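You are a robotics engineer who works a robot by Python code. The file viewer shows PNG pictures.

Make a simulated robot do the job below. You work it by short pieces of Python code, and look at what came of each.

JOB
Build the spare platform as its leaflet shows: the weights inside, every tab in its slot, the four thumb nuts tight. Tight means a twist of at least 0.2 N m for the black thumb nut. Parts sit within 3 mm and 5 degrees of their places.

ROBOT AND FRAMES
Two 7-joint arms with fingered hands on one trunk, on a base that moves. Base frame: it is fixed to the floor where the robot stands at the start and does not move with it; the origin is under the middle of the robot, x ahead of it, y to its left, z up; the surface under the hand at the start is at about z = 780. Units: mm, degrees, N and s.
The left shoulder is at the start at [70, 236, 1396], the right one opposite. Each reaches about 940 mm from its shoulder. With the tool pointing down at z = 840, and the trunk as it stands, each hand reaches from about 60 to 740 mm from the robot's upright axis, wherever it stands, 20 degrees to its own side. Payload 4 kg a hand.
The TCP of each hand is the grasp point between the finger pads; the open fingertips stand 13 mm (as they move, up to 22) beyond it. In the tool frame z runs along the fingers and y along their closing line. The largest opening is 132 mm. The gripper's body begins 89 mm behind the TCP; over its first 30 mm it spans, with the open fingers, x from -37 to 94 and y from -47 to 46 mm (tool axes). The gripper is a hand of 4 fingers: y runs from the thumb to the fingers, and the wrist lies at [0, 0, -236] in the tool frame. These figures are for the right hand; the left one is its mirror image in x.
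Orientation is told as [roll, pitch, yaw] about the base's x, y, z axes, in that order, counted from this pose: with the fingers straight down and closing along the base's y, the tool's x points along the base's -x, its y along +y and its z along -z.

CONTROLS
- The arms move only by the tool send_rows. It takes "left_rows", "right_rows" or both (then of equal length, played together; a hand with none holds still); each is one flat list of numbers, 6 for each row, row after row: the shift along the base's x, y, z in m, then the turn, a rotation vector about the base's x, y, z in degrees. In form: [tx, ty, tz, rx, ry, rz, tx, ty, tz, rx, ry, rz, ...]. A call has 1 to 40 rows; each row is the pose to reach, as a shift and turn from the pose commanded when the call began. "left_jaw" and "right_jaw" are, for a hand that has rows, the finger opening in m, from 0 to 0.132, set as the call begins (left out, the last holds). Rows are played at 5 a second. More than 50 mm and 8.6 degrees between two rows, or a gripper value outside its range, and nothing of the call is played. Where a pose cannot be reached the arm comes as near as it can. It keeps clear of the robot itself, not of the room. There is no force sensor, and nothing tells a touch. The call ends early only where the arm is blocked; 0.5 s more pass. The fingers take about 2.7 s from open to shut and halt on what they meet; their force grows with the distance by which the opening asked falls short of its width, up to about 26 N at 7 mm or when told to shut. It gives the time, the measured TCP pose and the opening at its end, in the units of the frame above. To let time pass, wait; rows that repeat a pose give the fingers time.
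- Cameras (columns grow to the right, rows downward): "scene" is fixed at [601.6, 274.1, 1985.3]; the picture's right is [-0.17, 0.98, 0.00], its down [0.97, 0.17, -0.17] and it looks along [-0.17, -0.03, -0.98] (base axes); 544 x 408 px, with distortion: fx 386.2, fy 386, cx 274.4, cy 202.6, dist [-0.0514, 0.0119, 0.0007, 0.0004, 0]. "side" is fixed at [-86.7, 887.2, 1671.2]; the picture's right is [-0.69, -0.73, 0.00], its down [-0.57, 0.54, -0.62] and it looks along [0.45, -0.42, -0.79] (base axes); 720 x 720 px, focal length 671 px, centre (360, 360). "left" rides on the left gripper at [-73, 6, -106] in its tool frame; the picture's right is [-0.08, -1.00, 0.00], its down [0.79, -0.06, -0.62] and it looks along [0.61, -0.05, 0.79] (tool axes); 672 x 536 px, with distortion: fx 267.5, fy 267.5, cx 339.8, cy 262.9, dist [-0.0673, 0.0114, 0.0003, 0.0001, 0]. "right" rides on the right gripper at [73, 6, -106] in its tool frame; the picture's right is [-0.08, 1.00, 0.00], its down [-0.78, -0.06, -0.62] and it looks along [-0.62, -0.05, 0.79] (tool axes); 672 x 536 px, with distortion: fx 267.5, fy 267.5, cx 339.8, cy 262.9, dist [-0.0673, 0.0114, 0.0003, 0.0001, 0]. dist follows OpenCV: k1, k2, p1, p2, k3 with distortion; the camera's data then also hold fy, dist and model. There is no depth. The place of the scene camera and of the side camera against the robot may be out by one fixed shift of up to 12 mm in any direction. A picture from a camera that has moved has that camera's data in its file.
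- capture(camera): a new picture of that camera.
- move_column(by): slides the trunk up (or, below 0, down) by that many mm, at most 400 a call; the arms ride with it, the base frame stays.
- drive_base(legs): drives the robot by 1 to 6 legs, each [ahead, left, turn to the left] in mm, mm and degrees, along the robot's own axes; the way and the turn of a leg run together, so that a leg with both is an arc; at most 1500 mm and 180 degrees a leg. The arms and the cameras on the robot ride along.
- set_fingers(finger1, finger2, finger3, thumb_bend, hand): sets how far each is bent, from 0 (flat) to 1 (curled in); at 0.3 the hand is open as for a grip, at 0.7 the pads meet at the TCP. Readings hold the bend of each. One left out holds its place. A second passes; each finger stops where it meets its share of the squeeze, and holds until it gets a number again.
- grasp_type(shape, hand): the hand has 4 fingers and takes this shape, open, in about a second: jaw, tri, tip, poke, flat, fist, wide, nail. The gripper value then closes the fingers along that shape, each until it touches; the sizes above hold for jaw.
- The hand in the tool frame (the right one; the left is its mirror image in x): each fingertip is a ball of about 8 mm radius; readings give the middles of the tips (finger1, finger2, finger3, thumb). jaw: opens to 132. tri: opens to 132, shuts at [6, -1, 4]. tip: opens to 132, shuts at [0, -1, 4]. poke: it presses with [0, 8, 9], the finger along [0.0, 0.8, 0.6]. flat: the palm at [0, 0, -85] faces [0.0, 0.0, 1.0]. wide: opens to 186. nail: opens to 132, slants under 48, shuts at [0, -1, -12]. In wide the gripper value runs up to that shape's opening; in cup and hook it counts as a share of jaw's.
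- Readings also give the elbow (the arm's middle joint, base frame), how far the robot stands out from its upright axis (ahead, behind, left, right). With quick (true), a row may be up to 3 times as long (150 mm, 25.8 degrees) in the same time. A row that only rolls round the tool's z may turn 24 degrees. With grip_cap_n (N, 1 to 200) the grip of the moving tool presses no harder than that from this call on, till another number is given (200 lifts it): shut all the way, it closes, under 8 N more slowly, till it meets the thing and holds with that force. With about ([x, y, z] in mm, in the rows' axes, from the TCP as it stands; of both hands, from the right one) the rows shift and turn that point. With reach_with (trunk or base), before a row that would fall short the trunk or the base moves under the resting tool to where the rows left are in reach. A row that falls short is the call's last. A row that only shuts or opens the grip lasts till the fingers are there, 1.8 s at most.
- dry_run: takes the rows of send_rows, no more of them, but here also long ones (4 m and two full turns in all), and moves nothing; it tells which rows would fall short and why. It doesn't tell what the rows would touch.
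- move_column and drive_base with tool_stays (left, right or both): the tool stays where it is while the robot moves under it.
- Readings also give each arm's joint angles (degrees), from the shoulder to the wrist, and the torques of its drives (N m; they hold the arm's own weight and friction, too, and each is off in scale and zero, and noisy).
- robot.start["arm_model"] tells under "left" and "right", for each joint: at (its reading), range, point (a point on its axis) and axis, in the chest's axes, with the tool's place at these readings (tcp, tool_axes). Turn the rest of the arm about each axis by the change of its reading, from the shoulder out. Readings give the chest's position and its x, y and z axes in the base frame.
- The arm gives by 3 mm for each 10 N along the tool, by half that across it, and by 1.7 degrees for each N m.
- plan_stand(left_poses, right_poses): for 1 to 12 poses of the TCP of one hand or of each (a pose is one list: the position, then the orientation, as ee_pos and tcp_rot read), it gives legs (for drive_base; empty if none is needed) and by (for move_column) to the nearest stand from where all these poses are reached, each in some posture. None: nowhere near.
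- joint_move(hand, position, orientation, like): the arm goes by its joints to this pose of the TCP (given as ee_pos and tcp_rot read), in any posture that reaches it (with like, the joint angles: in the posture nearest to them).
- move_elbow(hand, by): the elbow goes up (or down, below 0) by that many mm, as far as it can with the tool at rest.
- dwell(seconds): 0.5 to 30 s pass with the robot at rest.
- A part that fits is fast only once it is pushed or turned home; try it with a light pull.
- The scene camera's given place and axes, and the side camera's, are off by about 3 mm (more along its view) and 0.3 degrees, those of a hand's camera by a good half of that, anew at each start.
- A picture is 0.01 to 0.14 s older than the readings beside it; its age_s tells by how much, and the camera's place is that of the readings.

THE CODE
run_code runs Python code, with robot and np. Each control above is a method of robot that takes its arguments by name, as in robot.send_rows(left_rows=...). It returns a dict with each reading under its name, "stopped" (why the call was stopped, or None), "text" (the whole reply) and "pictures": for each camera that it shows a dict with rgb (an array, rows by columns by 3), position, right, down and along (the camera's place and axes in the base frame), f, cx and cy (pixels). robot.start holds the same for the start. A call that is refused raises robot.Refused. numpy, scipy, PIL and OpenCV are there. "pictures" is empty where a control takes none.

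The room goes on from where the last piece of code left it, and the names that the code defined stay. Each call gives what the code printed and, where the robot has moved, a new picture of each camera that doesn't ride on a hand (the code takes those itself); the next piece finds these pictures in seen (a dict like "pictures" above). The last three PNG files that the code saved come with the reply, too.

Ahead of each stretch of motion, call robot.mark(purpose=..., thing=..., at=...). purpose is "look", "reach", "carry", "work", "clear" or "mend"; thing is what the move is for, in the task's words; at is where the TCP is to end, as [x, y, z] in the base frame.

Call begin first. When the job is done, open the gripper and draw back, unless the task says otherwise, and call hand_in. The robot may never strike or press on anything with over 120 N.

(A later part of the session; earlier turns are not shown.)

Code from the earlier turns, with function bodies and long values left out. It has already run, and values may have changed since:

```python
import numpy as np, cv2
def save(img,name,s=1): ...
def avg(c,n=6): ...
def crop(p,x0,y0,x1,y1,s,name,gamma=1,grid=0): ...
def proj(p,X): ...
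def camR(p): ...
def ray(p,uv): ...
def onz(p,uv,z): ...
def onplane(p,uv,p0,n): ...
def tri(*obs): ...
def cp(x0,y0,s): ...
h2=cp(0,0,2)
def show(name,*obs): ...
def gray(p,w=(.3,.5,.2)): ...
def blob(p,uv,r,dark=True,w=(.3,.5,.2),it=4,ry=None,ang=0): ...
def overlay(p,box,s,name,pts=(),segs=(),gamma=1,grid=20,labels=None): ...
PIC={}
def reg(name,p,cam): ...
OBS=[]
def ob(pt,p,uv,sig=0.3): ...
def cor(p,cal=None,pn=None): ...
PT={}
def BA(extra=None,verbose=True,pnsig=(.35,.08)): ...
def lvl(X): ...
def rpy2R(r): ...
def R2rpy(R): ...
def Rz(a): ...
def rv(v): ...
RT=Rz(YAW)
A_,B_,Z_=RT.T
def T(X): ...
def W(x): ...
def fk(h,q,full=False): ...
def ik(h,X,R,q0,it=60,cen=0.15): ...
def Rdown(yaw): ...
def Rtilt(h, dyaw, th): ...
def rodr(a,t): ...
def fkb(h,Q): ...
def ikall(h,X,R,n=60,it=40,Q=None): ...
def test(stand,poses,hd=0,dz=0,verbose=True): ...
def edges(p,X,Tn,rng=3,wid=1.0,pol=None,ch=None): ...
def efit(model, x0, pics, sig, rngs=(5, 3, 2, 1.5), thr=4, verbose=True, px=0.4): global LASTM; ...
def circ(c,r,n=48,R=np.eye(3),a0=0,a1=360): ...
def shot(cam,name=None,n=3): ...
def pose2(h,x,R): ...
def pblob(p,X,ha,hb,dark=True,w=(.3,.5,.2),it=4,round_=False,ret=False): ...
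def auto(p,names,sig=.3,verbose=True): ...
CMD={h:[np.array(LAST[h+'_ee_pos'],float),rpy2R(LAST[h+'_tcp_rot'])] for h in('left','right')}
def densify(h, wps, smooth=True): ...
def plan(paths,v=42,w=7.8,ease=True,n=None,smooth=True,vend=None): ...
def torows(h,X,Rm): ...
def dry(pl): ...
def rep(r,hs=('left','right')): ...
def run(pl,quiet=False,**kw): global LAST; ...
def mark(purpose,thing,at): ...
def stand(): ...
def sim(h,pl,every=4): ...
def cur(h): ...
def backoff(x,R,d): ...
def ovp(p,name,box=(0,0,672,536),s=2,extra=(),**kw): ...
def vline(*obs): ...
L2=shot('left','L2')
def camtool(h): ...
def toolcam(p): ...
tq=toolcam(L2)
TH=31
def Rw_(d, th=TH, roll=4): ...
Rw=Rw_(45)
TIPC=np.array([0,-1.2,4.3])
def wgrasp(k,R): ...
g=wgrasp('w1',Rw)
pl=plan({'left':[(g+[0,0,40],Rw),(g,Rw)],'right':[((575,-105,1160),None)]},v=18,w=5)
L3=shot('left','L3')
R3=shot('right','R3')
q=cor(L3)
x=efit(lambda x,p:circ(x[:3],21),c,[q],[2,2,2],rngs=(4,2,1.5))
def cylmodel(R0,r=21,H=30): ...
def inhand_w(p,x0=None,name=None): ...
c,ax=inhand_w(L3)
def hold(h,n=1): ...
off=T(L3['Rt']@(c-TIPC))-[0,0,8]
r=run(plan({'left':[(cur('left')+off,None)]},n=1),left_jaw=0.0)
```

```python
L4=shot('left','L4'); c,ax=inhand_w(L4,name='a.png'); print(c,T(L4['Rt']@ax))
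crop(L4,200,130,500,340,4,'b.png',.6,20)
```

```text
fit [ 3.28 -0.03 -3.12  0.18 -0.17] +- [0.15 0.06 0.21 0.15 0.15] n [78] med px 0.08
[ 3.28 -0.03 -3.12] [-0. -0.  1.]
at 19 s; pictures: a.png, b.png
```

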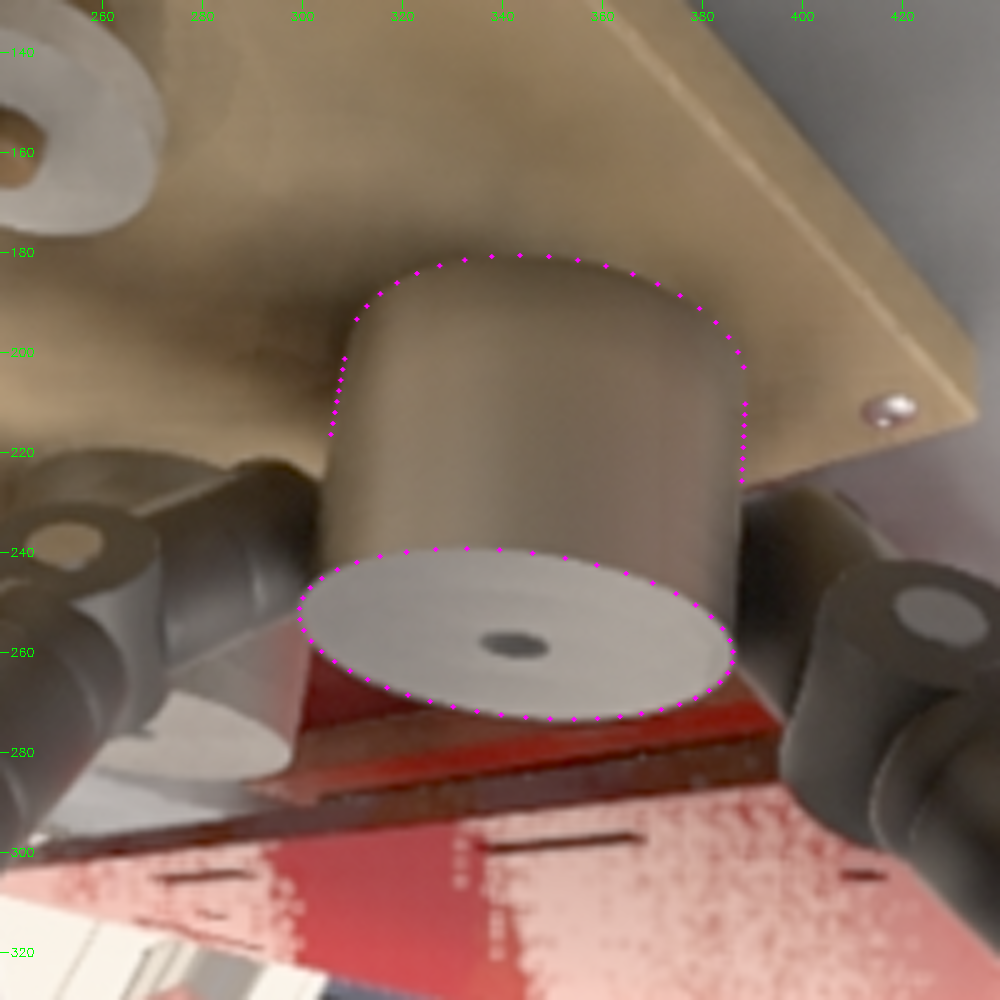

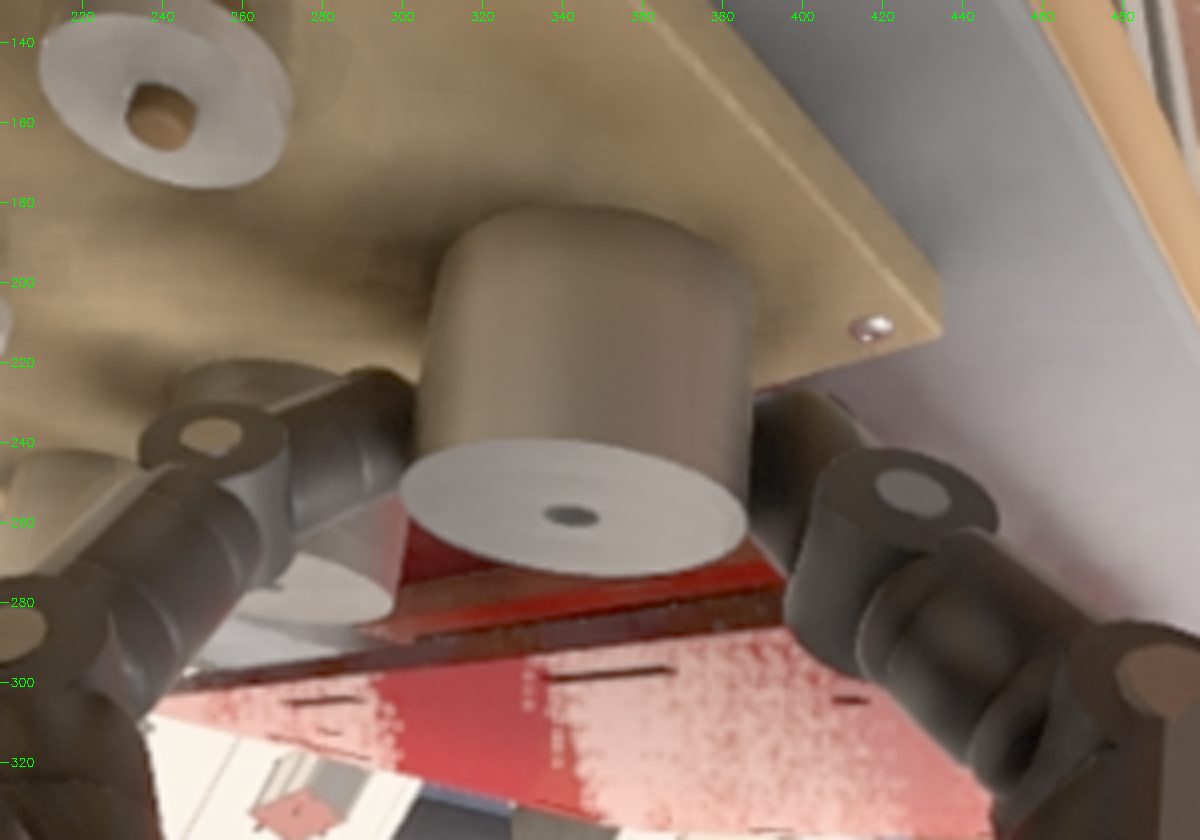

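```python
RODS={'FR':np.array([805.8,37.0]),'FL':np.array([805.8,196.8]),'NR':np.array([645.8,37.0]),'NL':np.array([645.8,196.8])}; ZTIP=999.
mark('carry','weight',[*RODS['FR'],819])
r=run(plan({'left':[(cur('left')+[0,0,32],None)]},v=12))
L5=shot('left','L5'); c,ax=inhand_w(L5,name='a.png'); print(c,T(L5['Rt']@ax)*57.3,r['left_fingertips'])
```

```text
left t 20.3 at [339.61 443.58 847.1 ] err [-1.78 -1.05  0.77] [ 0.11 -0.15 -0.12] w 35.0
    q [7.2, 73.0, -101.2, 126.3, 65.0, -63.9, -0.2] tau [1.06, 12.12, 1.47, 6.37, 1.16, 0.1, -0.05] elb [ 223.  606. 1267.]
fit [ 3.32  0.03 -3.23  0.15 -0.2 ] +- [0.09 0.05 0.14 0.15 0.13] n [83] med px 0.08
[ 3.32  0.03 -3.23] [-0.2  -0.15 57.3 ] [[-23.3, 79.3, 2.5], [0.7, 23.6, 5.7], [22.5, 79.3, 3.0], [0.0, -26.8, 2.3]]
at 20 s; pictures: scene, side, a.png
```

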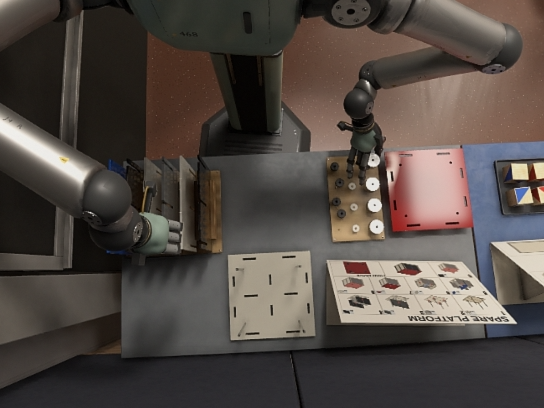

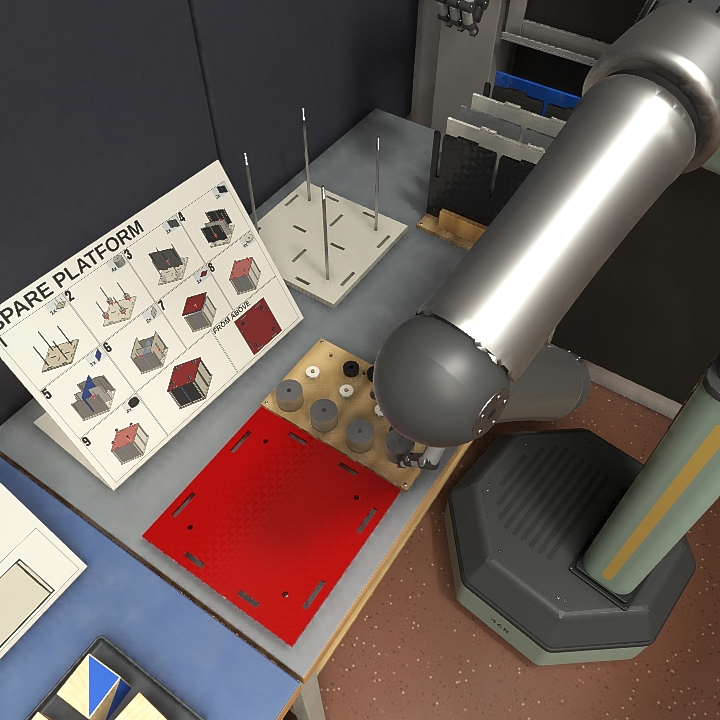

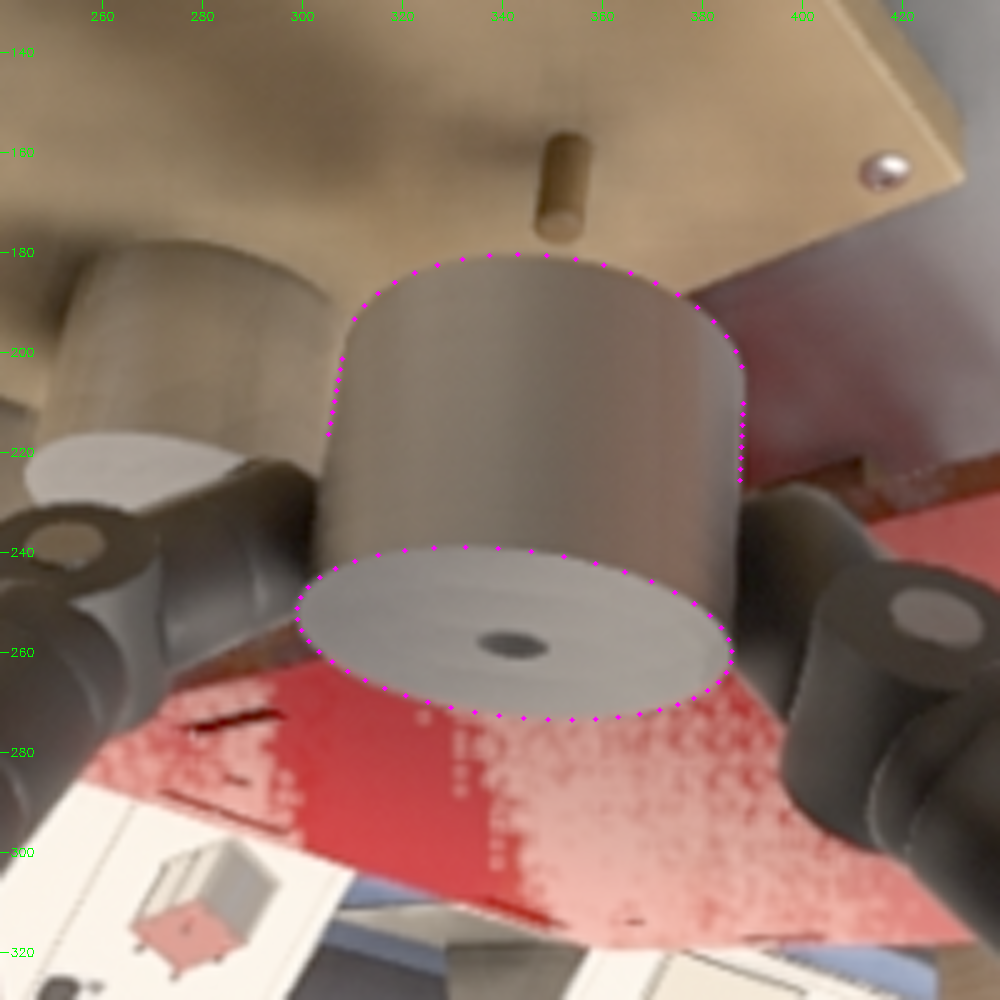

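```python
r=robot.dwell(seconds=.5); LAST=r; print(r['left_fingertips'],r['left_bend']); rep(r,['left'])
Rp=Rw_(-45)
def wpose(rod,ztop,R,c): return np.r_[rod,ztop]-T(R@c)
pre=wpose(RODS['FR'],ZTIP+30+22,Rp,c)
pl=plan({'left':[((400,400,930),Rw_(30)),((560,260,1065),Rw_(-5)),((730,105,1075),Rw_(-38)),(pre,Rp)]})
print(len(pl['left'][0])); sim('left',pl,3); print(dry(pl))
```

```text
[[-23.3, 79.3, 2.5], [0.7, 23.6, 5.7], [22.5, 79.3, 3.0], [0.0, -26.8, 2.3]] [0.26, 0.6, 0.26, 0.59]
left t 20.8 at [339.66 443.78 847.  ] err [-1.73 -0.85  0.67] [ 0.11 -0.15 -0.12] w 35.0
    q [7.2, 73.0, -101.2, 126.2, 65.1, -63.9, -0.2] tau [1.54, 11.36, 1.57, 6.19, 1.12, 0.16, 0.0] elb [ 223.  606. 1267.]
19
0 [349. 439. 859.] [  9.  76. -99. 128.  55. -64.   6.] 0.0 elb [ 223.  608. 1289.]
3 [410. 392. 942.] [ 20.  88. -91. 141.  23. -66.  13.] 0.0 elb [ 226.  623. 1357.]
6 [ 482.  330. 1020.] [ 44.  79. -70. 144. -69. -55.  75.] 28.4 elb [ 282.  606. 1340.]
9 [ 566.  255. 1066.] [ 55.  67. -62. 137. -78. -39.  62.] 0.0 elb [ 347.  570. 1318.]
12 [ 656.  172. 1073.] [ 60.  53. -61. 116. -73. -31.  34.] 0.0 elb [ 407.  513. 1296.]
15 [ 747.   89. 1073.] [ 66.  36. -63.  88. -68. -22.   6.] 0.0 elb [ 466.  429. 1294.]
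18 [ 805.   38. 1047.] [ 70.  24. -67.  64. -63. -16.  -9.] 0.0 elb [ 494.  354. 1299.]
left hand would fall short: row 5, 6, 7, 8, 9, 10, 11 (row 5: joint 4 at its end (1 is at the shoulder); short by 22.0 mm and 3.0 degrees; another posture of the arm reaches the last pose; with reach_with the robot looks for a place from which the rows are in reach)
left fingertips at the last pose, as now bent (base frame): [[717.0, 156.0, 1038.0], [764.0, 192.0, 1044.0], [751.0, 136.0, 1062.0], [791.0, 235.0, 1042.0]]
at 21 s; pictures: scene, side
```

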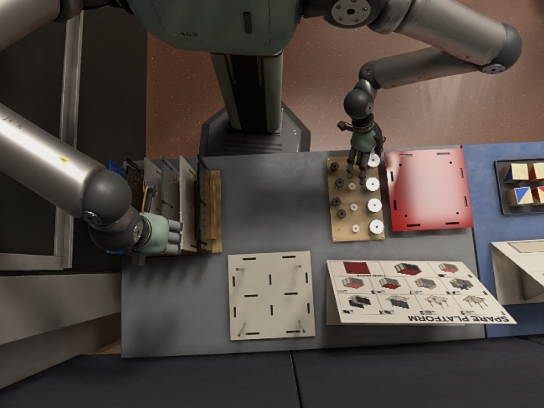

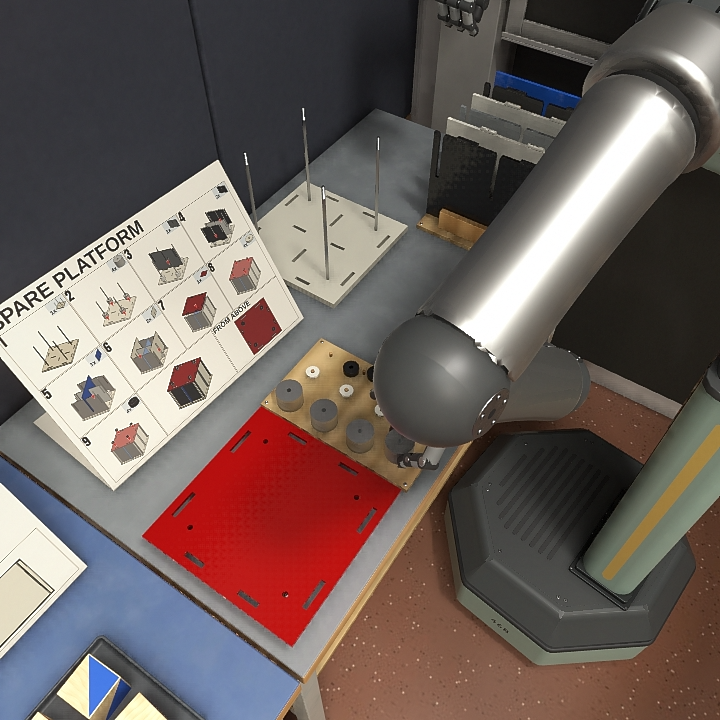

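```python
pl=plan({'left':[((470,415,895),Rw_(30)),((600,320,1015),Rw_(5)),((700,185,1072),Rw_(-25)),(pre,Rp)]})
print(len(pl['left'][0])); sim('left',pl,2); t=dry(pl); print(t)
```

```text
19
0 [356. 441. 850.] [ 10.  77. -98. 126.  48. -65.  12.] 0.0 elb [ 226.  608. 1290.]
2 [424. 426. 873.] [ 18.  81. -87. 128.  13. -64.  30.] 0.0 elb [ 237.  615. 1321.]
4 [494. 407. 911.] [ 27.  82. -77. 128. -20. -58.  44.] 0.0 elb [ 251.  614. 1335.]
6 [547. 371. 963.] [ 36.  80. -69. 129. -44. -51.  51.] 0.0 elb [ 273.  608. 1333.]
8 [ 595.  325. 1011.] [ 45.  73. -63. 127. -61. -44.  52.] 0.0 elb [ 310.  590. 1319.]
10 [ 643.  269. 1047.] [ 53.  65. -60. 121. -68. -36.  42.] 0.0 elb [ 353.  563. 1307.]
12 [ 687.  203. 1070.] [ 59.  54. -60. 111. -70. -29.  29.] 0.0 elb [ 400.  521. 1298.]
14 [ 735.  136. 1070.] [ 63.  43. -61.  96. -69. -25.  14.] 0.0 elb [ 445.  464. 1291.]
16 [ 782.   70. 1059.] [ 68.  31. -65.  77. -65. -20.  -1.] 0.0 elb [ 480.  395. 1294.]
18 [ 805.   38. 1047.] [ 70.  24. -67.  64. -63. -16.  -9.] 0.0 elb [ 494.  353. 1299.]
every row is in reach
left fingertips at the last pose, as now bent (base frame): [[717.0, 156.0, 1038.0], [764.0, 192.0, 1044.0], [751.0, 136.0, 1062.0], [791.0, 235.0, 1042.0]]
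at 21 s; pictures: scene, side
```

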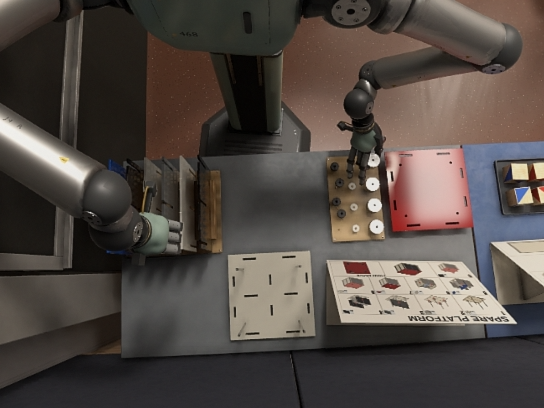

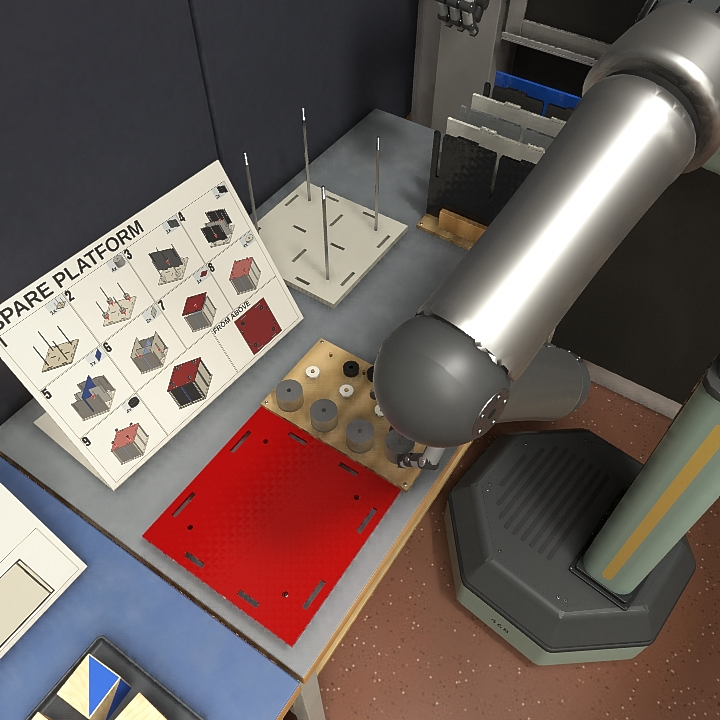

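```python
pl=plan({'left':[((365,441,868),Rw_(42)),((470,415,905),Rw_(30)),((600,325,1020),Rw_(5)),((700,185,1075),Rw_(-25)),(pre,Rp)]})
t=dry(pl); print(t[:60])
if t.startswith('every'):
    r=run(pl)
    L6=shot('left','L6'); R6=shot('right','R6'); D6=shot('side','D6')
    c,ax=inhand_w(L6); print(c,T(L6['Rt']@ax)*57.3)
    ovp(L6,'a.png',gamma=.7); ovp(R6,'b.png',gamma=.7)
    q=cor(L6); overlay(L6,(280,60,420,280),6,'c.png',segs=[proj(q,W([[*RODS['FR'],z] for z in np.linspace(800,ZTIP,10)]))],gamma=.6)
```

```text
every row is in reach
left fingertips at the last pose, as n
left t 25.5 at [ 802.48   34.47 1046.3 ] err [-2.29 -3.17 -0.23] [-0.01  0.03 -0.22] w 34.8
    q [70.4, 24.7, -68.1, 68.8, -62.9, -16.8, -6.3] tau [24.14, 0.78, 9.78, 4.39, 1.53, 0.2, 0.04] elb [ 500.  365. 1298.]
fit [ 3.45  0.04 -2.73 -0.01  0.24] +- [0.14 0.09 0.27 0.26 0.22] n [76] med px 0.04
[ 3.45  0.04 -2.73] [ 0.24  0.01 57.3 ]
at 26 s; pictures: scene, side, a.png, b.png, c.png
```

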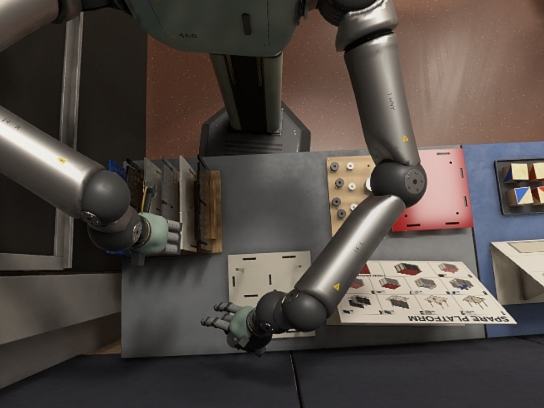

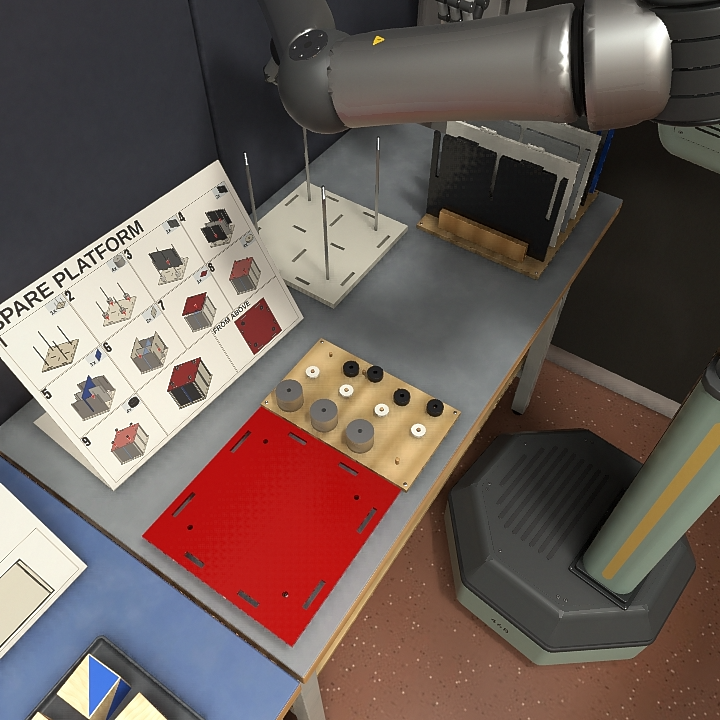

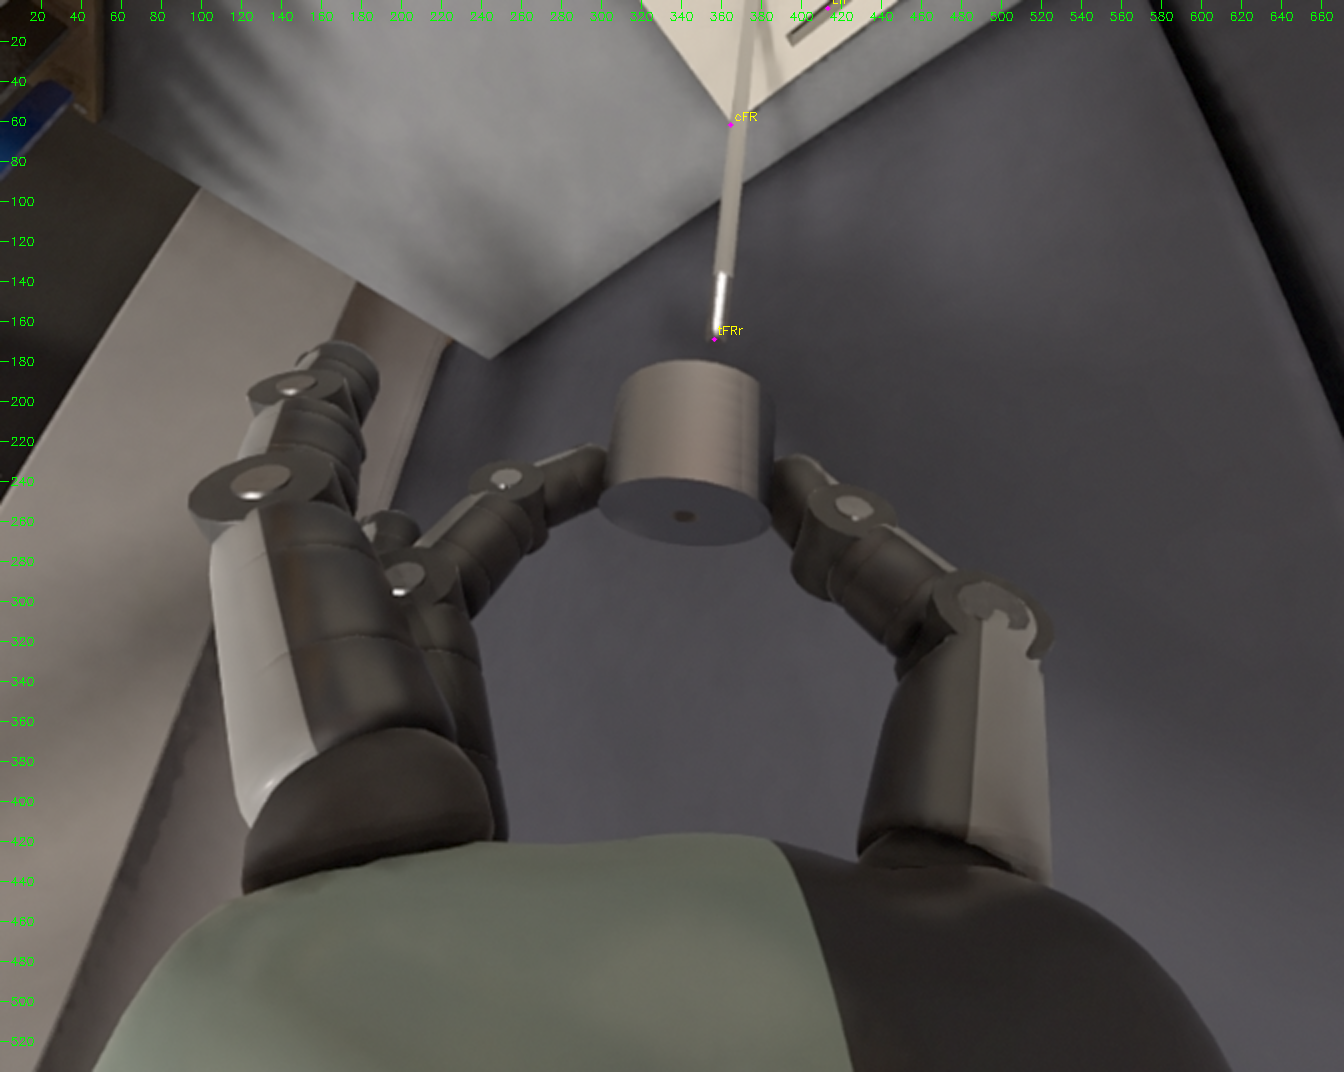

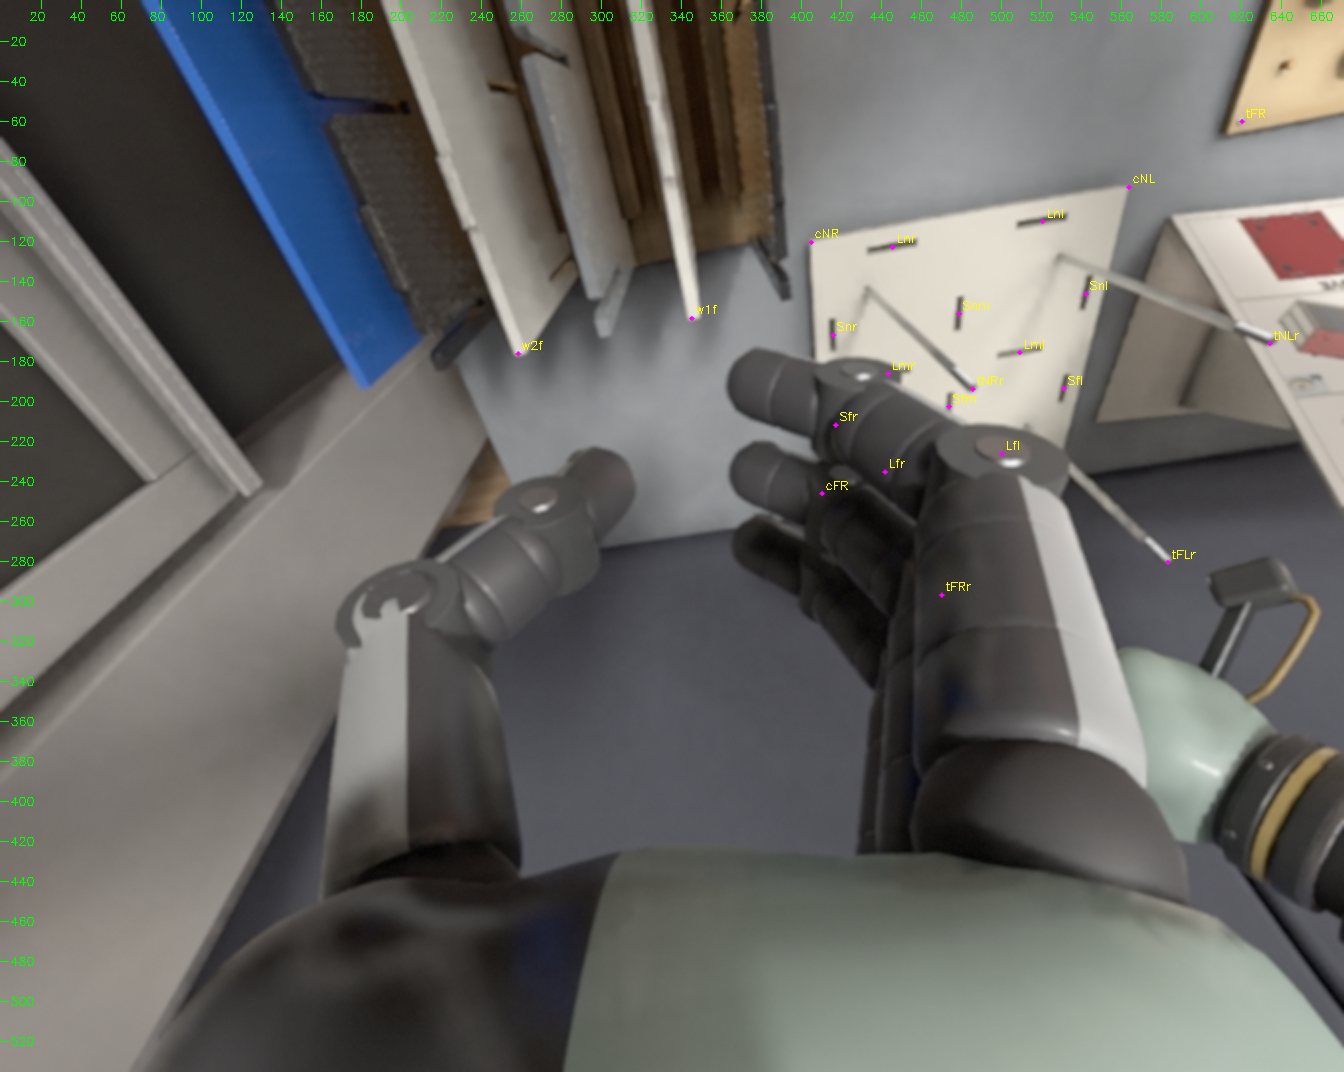

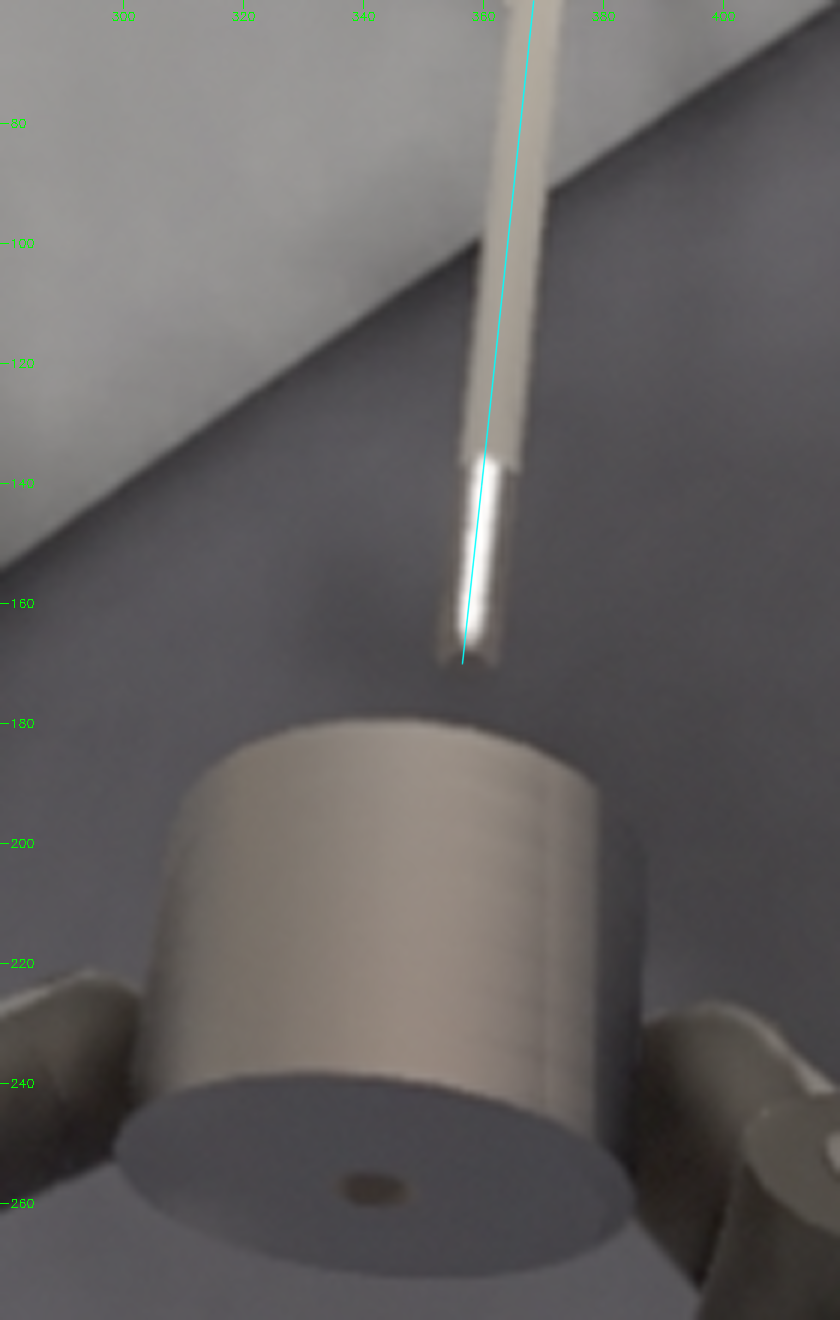

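```python
pl=plan({'right':[((640,-130,1150),Rdown(38))]},v=25,w=7)
sim('right',pl,3); t=dry(pl); print(t[:60])
if t.startswith('every'):
    mark('look','rods and weight',(640,-130,1150))
    r=run(pl,right_jaw=0.132); rep(r,['left'])
    L7=shot('left','L7',5); R7=shot('right','R7',8)
    ovp(R7,'a.png',gamma=.7)
    q=cor(R7); uv=proj(q,W([*RODS['FR'],ZTIP]))[0].astype(int)
    crop(R7,uv[0]-50,uv[1]-60,uv[0]+50,uv[1]+70,9,'b.png',.6,20)
    crop(L7,330,110,390,190,14,'c.png',.6,10)
```

```text
0 [ 578. -106. 1159.] [ 122.   19. -122.  100.  -65.   26.   76.] 0.0 elb [ 390. -309. 1560.]
3 [ 604. -116. 1156.] [ 122.   17. -126.   95.  -62.   28.   55.] 0.0 elb [ 394. -298. 1562.]
6 [ 631. -127. 1151.] [ 122.   14. -131.   89.  -58.   32.   34.] 0.0 elb [ 399. -283. 1562.]
8 [ 640. -130. 1150.] [ 122.   13. -133.   87.  -57.   33.   27.] 0.0 elb [ 401. -277. 1562.]
every row is in reach
right fingertips at the last pose, as 
right t 28.5 at [ 638.2  -131.15 1150.7 ] err [-1.8  -1.15  0.7 ] [-0.32  0.25 -0.3 ] w 131.9
    q [120.7, 16.7, -127.2, 89.6, -63.0, 29.3, 25.4] tau [20.51, 1.55, 6.48, -2.96, -0.04, 0.19, -0.04] elb [ 406. -297. 1555.]
left t 28.5 at [ 803.6    36.68 1047.7 ] err [-1.17 -0.96  1.17] [-0.07  0.09 -0.27] w 34.8
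    q [70.2, 24.8, -68.1, 69.0, -62.8, -16.8, -6.2] tau [24.82, 0.02, 9.7, 4.05, 1.48, 0.25, -0.02] elb [ 497.  365. 1299.]
at 29 s; pictures: scene, side, a.png, b.png, c.png
```

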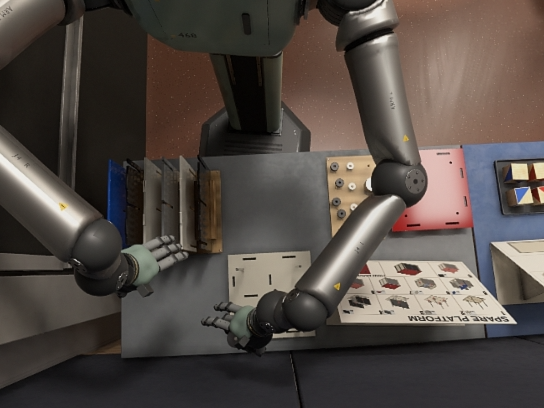

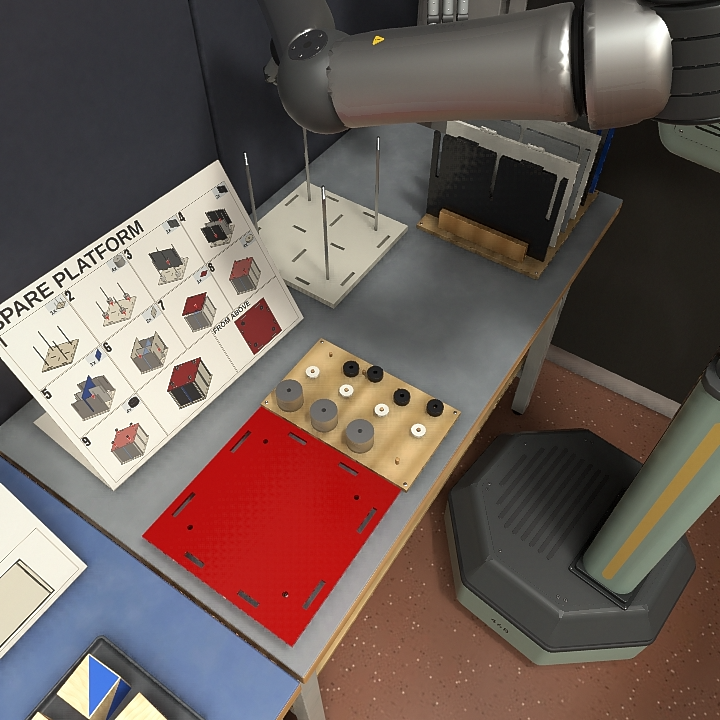

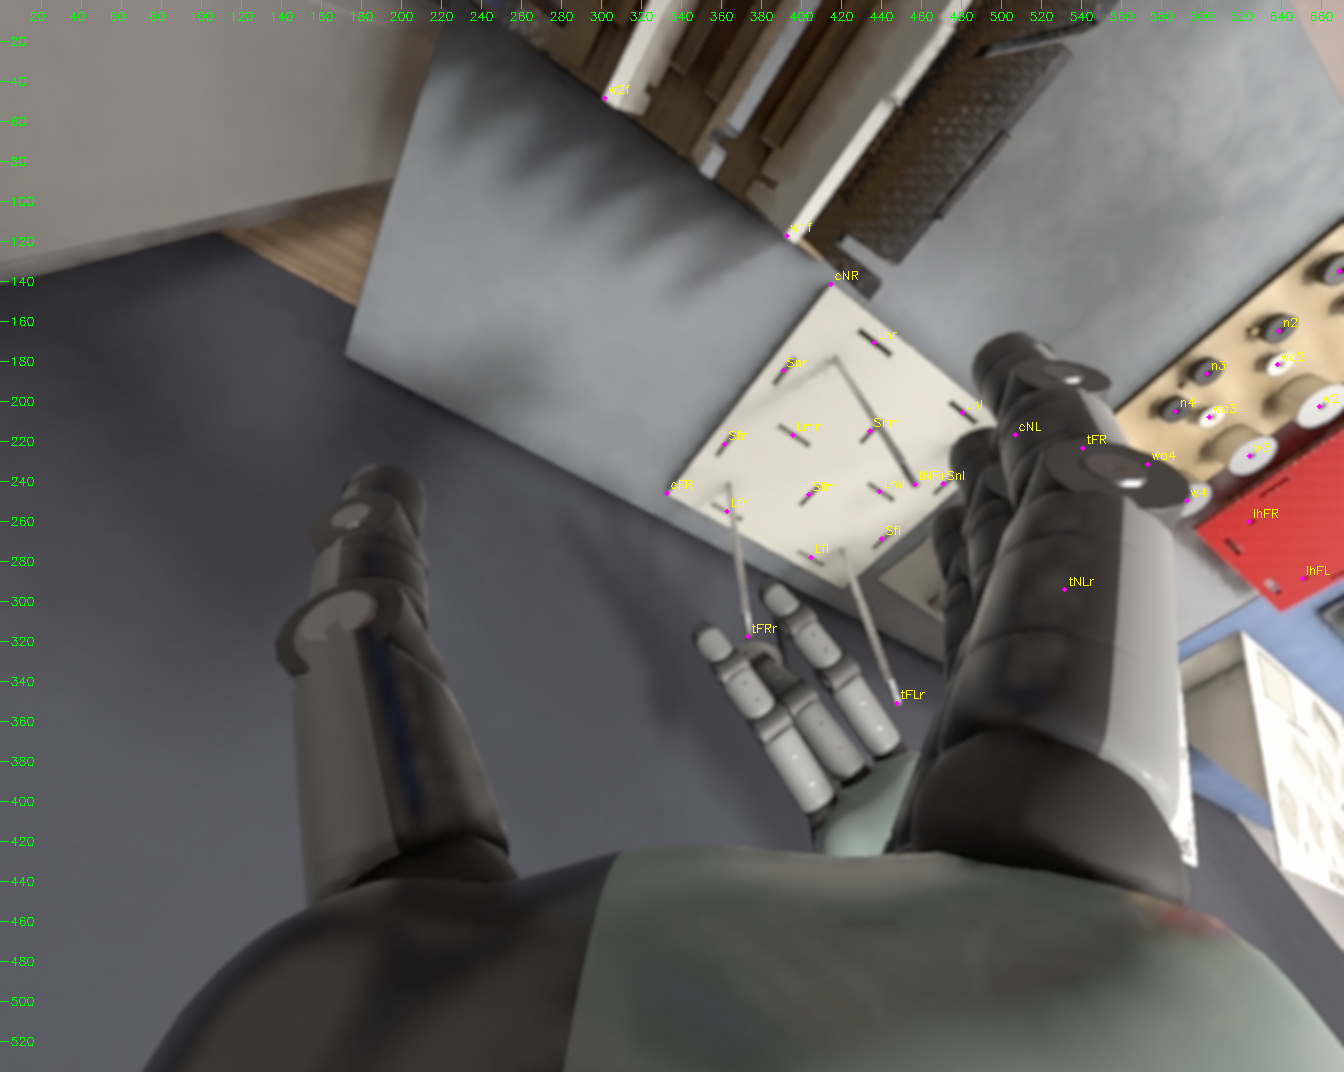

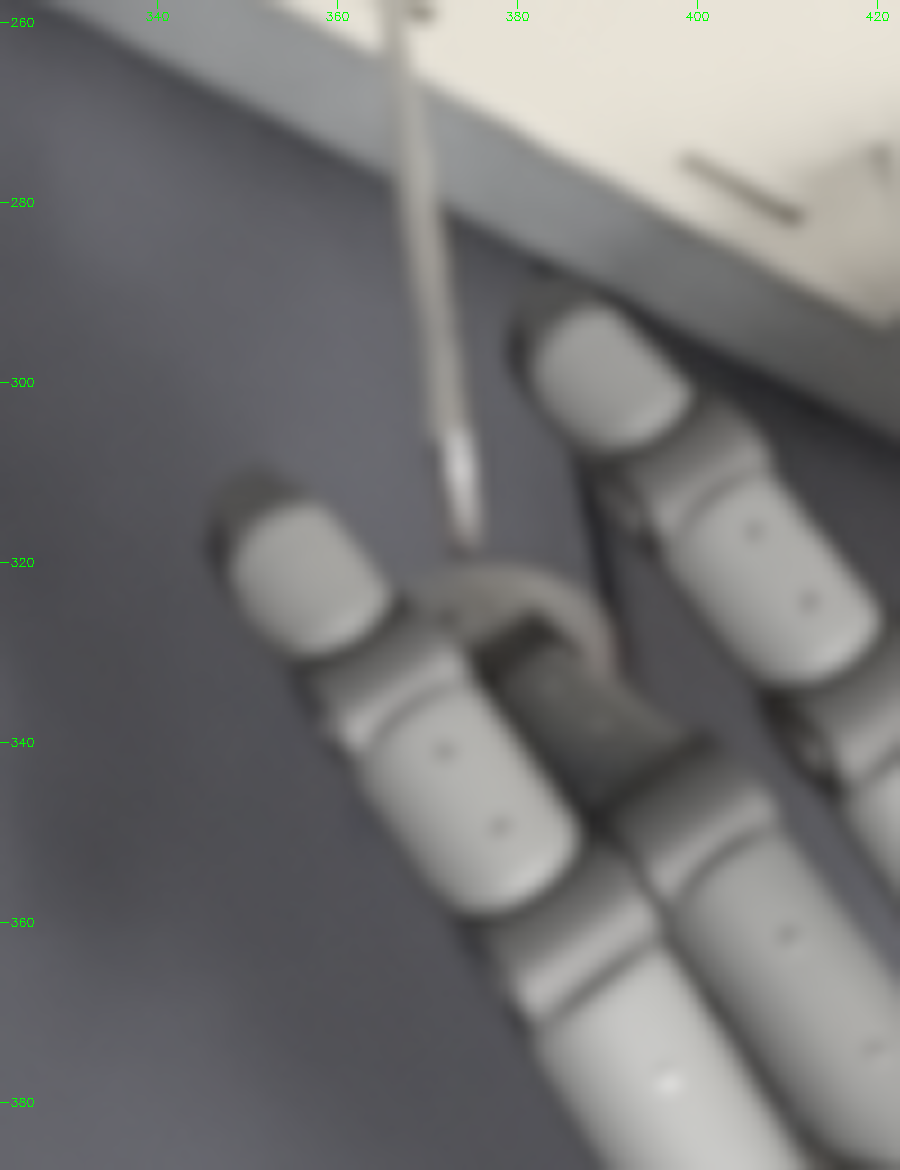

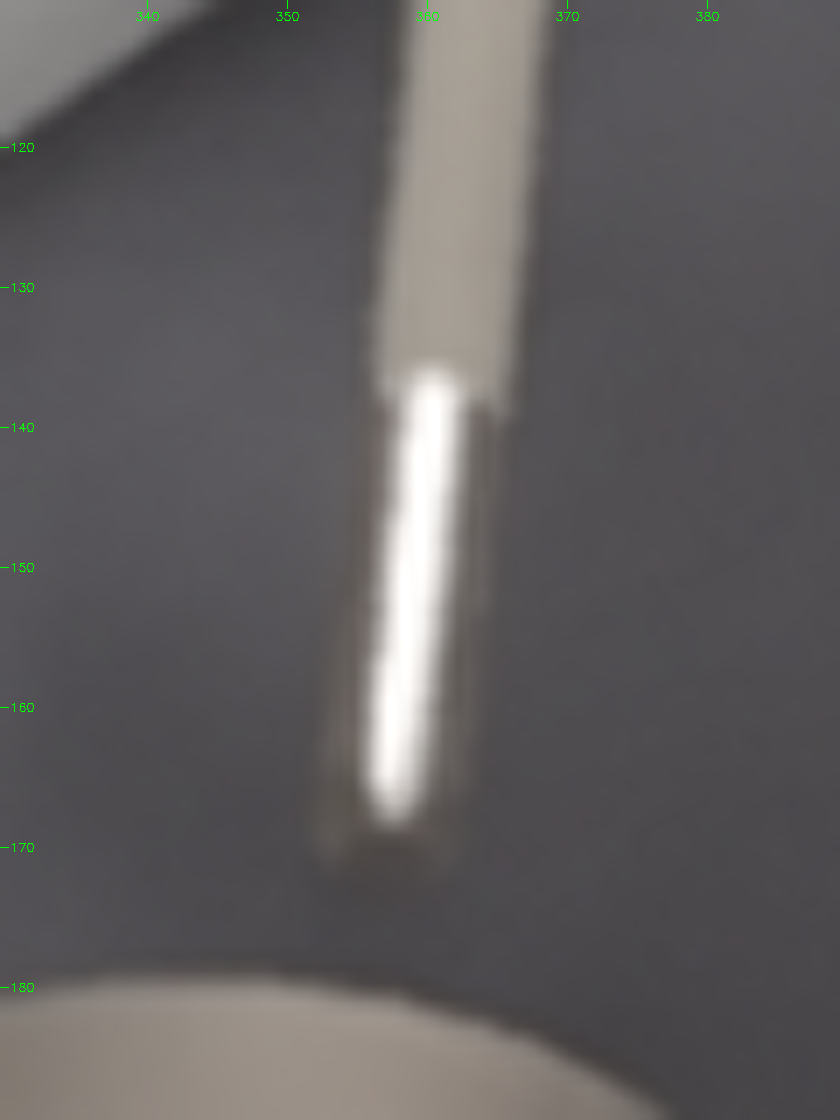

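```python
auto(R7,['Lnr','Lnl','Snr','Lmr','Lml','Sfr','Sfm','Sfl','Lfl','n2','n3','w3','w2'])
auto(R3,['Lnr','Lnl','Snr','Snm','Snl','Lml','Sfl'])
auto(L3,['w1','w2'],.4)
OBS[:]=[o for o in OBS if not(o[0]=='w1' and o[1] in('L4','L5','L6','L7'))]
sd=BA(lvl,pnsig=(.8,.1))
def rodpts(p,X,z0,z1,n=14,r=3.):
    v=p['position'][:2]-X[:2]; v/=np.linalg.norm(v); s=np.array([-v[1],v[0],0]); z=np.linspace(z0,z1,n)
    P=np.c_[np.tile(X[:2],(n,1)),z]
    return np.vstack([P+r*s,P-r*s]),np.tile(Z_,(2*n,1))
def worldcam(p):
    tq=toolcam(p); q=dict(tq); q['position']=p['tcp']+p['Rt']@tq['position']
    q['right'],q['down'],q['along']=camR(tq)@p['Rt'].T; return q
def walign(pL,pR,rod,c,ax,arc=(-65,75),zl=(905,968),zr=(880,965),names=('a.png','b.png')):
    qL=worldcam(pL); qR=cor(pR); hole=pL['tcp']+pL['Rt']@(c-30*ax)
    def m(x,p):
        X=W([x[0],x[1],0]); d=W(x[2:5])
        if p is qL:
            a,b=rodpts(p,X,*zl,r=x[5]); return a-d,b
        a,b=rodpts(p,X,*zr,r=x[6]); v=p['position']-hole; az=np.degrees(np.arctan2(v[1],v[0]))
        e,f=circ(hole+d,21+(x[6]-3)*.5,24,a0=az+arc[0],a1=az+arc[1]); return np.vstack([a,e]),np.vstack([b,f])
    x=efit(m,[*rod,0,0,0,3,3],[qL,qR],[2,2,2,2,.7,.3,.4],rngs=(4,2.5,1.5),thr=1.2,px=.25)
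    hb=T(hole)+x[2:5]; e=x[:2]-hb[:2]
    for q,nm,hw in((qL,names[0],60),(qR,names[1],45)):
        uv=proj(q,hole)[0].astype(int); overlay(q,(max(0,uv[0]-hw),max(0,uv[1]-2*hw),uv[0]+hw,uv[1]+hw//2),8 if hw<50 else 6,nm,pts=proj(q,m(x,q)[0]),gamma=.6)
    print('hole',hb,'rod',x[:2],'rod-hole',e); return e,hb
c,ax=inhand_w(L7)
e,hb=walign(L7,R7,RODS['FR'],c,ax,arc=(-40,85))
```

```text
R7 Lnr[0.5 0.2] Lnl[0.3 0.3]X Snr[0.4 0.5] Lmr[0.8 0.4] Lml[0.8 0.3] Sfr[0.3 0.3] Sfm[0.3 0.5] Sfl[0.4 0.7] Lfl[0.2 0.7] n2[ 1.8 -0.2] n3[1.6 0. ] w3[ 1.4 -0. ] w2[ 1.8 -0.1]
R3 Lnr[ 1.  -0.8] Lnl[ 1.  -0.9] Snr[ 0.6 -0.8] Snm[ 0.9 -0.5] Snl[ 1.1 -0.5] Lml[ 1.1 -0.8] Sfl[ 0.9 -0.3]
L3 w1[-0.7 -1.6] w2[-0.8 -1.2]
cost 42.28612332741506 473
scene [ 0.51  0.21  1.56 -0.22 -0.11  0.12] +- [1.76 1.78 2.63 0.11 0.1  0.08]
side [ 0.11 -0.18  2.2  -0.17  0.1  -0.01] +- [1.71 1.76 2.75 0.08 0.08 0.08]
left [-0.99  0.37 -1.51 -0.06  0.05  0.04] +- [0.6  0.98 0.95 0.1  0.09 0.08]
right [-0.99  0.3   1.92 -0.05 -0.01  0.02] +- [0.97 0.88 1.29 0.09 0.08 0.07]
shift [ 2.96  1.09 -7.71] +- [2.21 2.08 2.85]
  big Sfr D0 [0.51 0.13]
  big Lnl R0 [-0.71  0.1 ]
fit [ 3.72 -0.06 -2.55 -0.11  0.3 ] +- [0.14 0.09 0.27 0.25 0.22] n [77] med px 0.05
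fit [806.51  38.26  -1.65   1.22   0.11   2.96   2.9 ] +- [0.59 0.54 0.64 0.56 0.64 0.04 0.11] n [28, 50] med px 0.11
hole [ 803.37   36.75 1021.9 ] rod [806.51  38.26] rod-hole [3.15 1.51]
at 29 s; pictures: a.png, b.png
```

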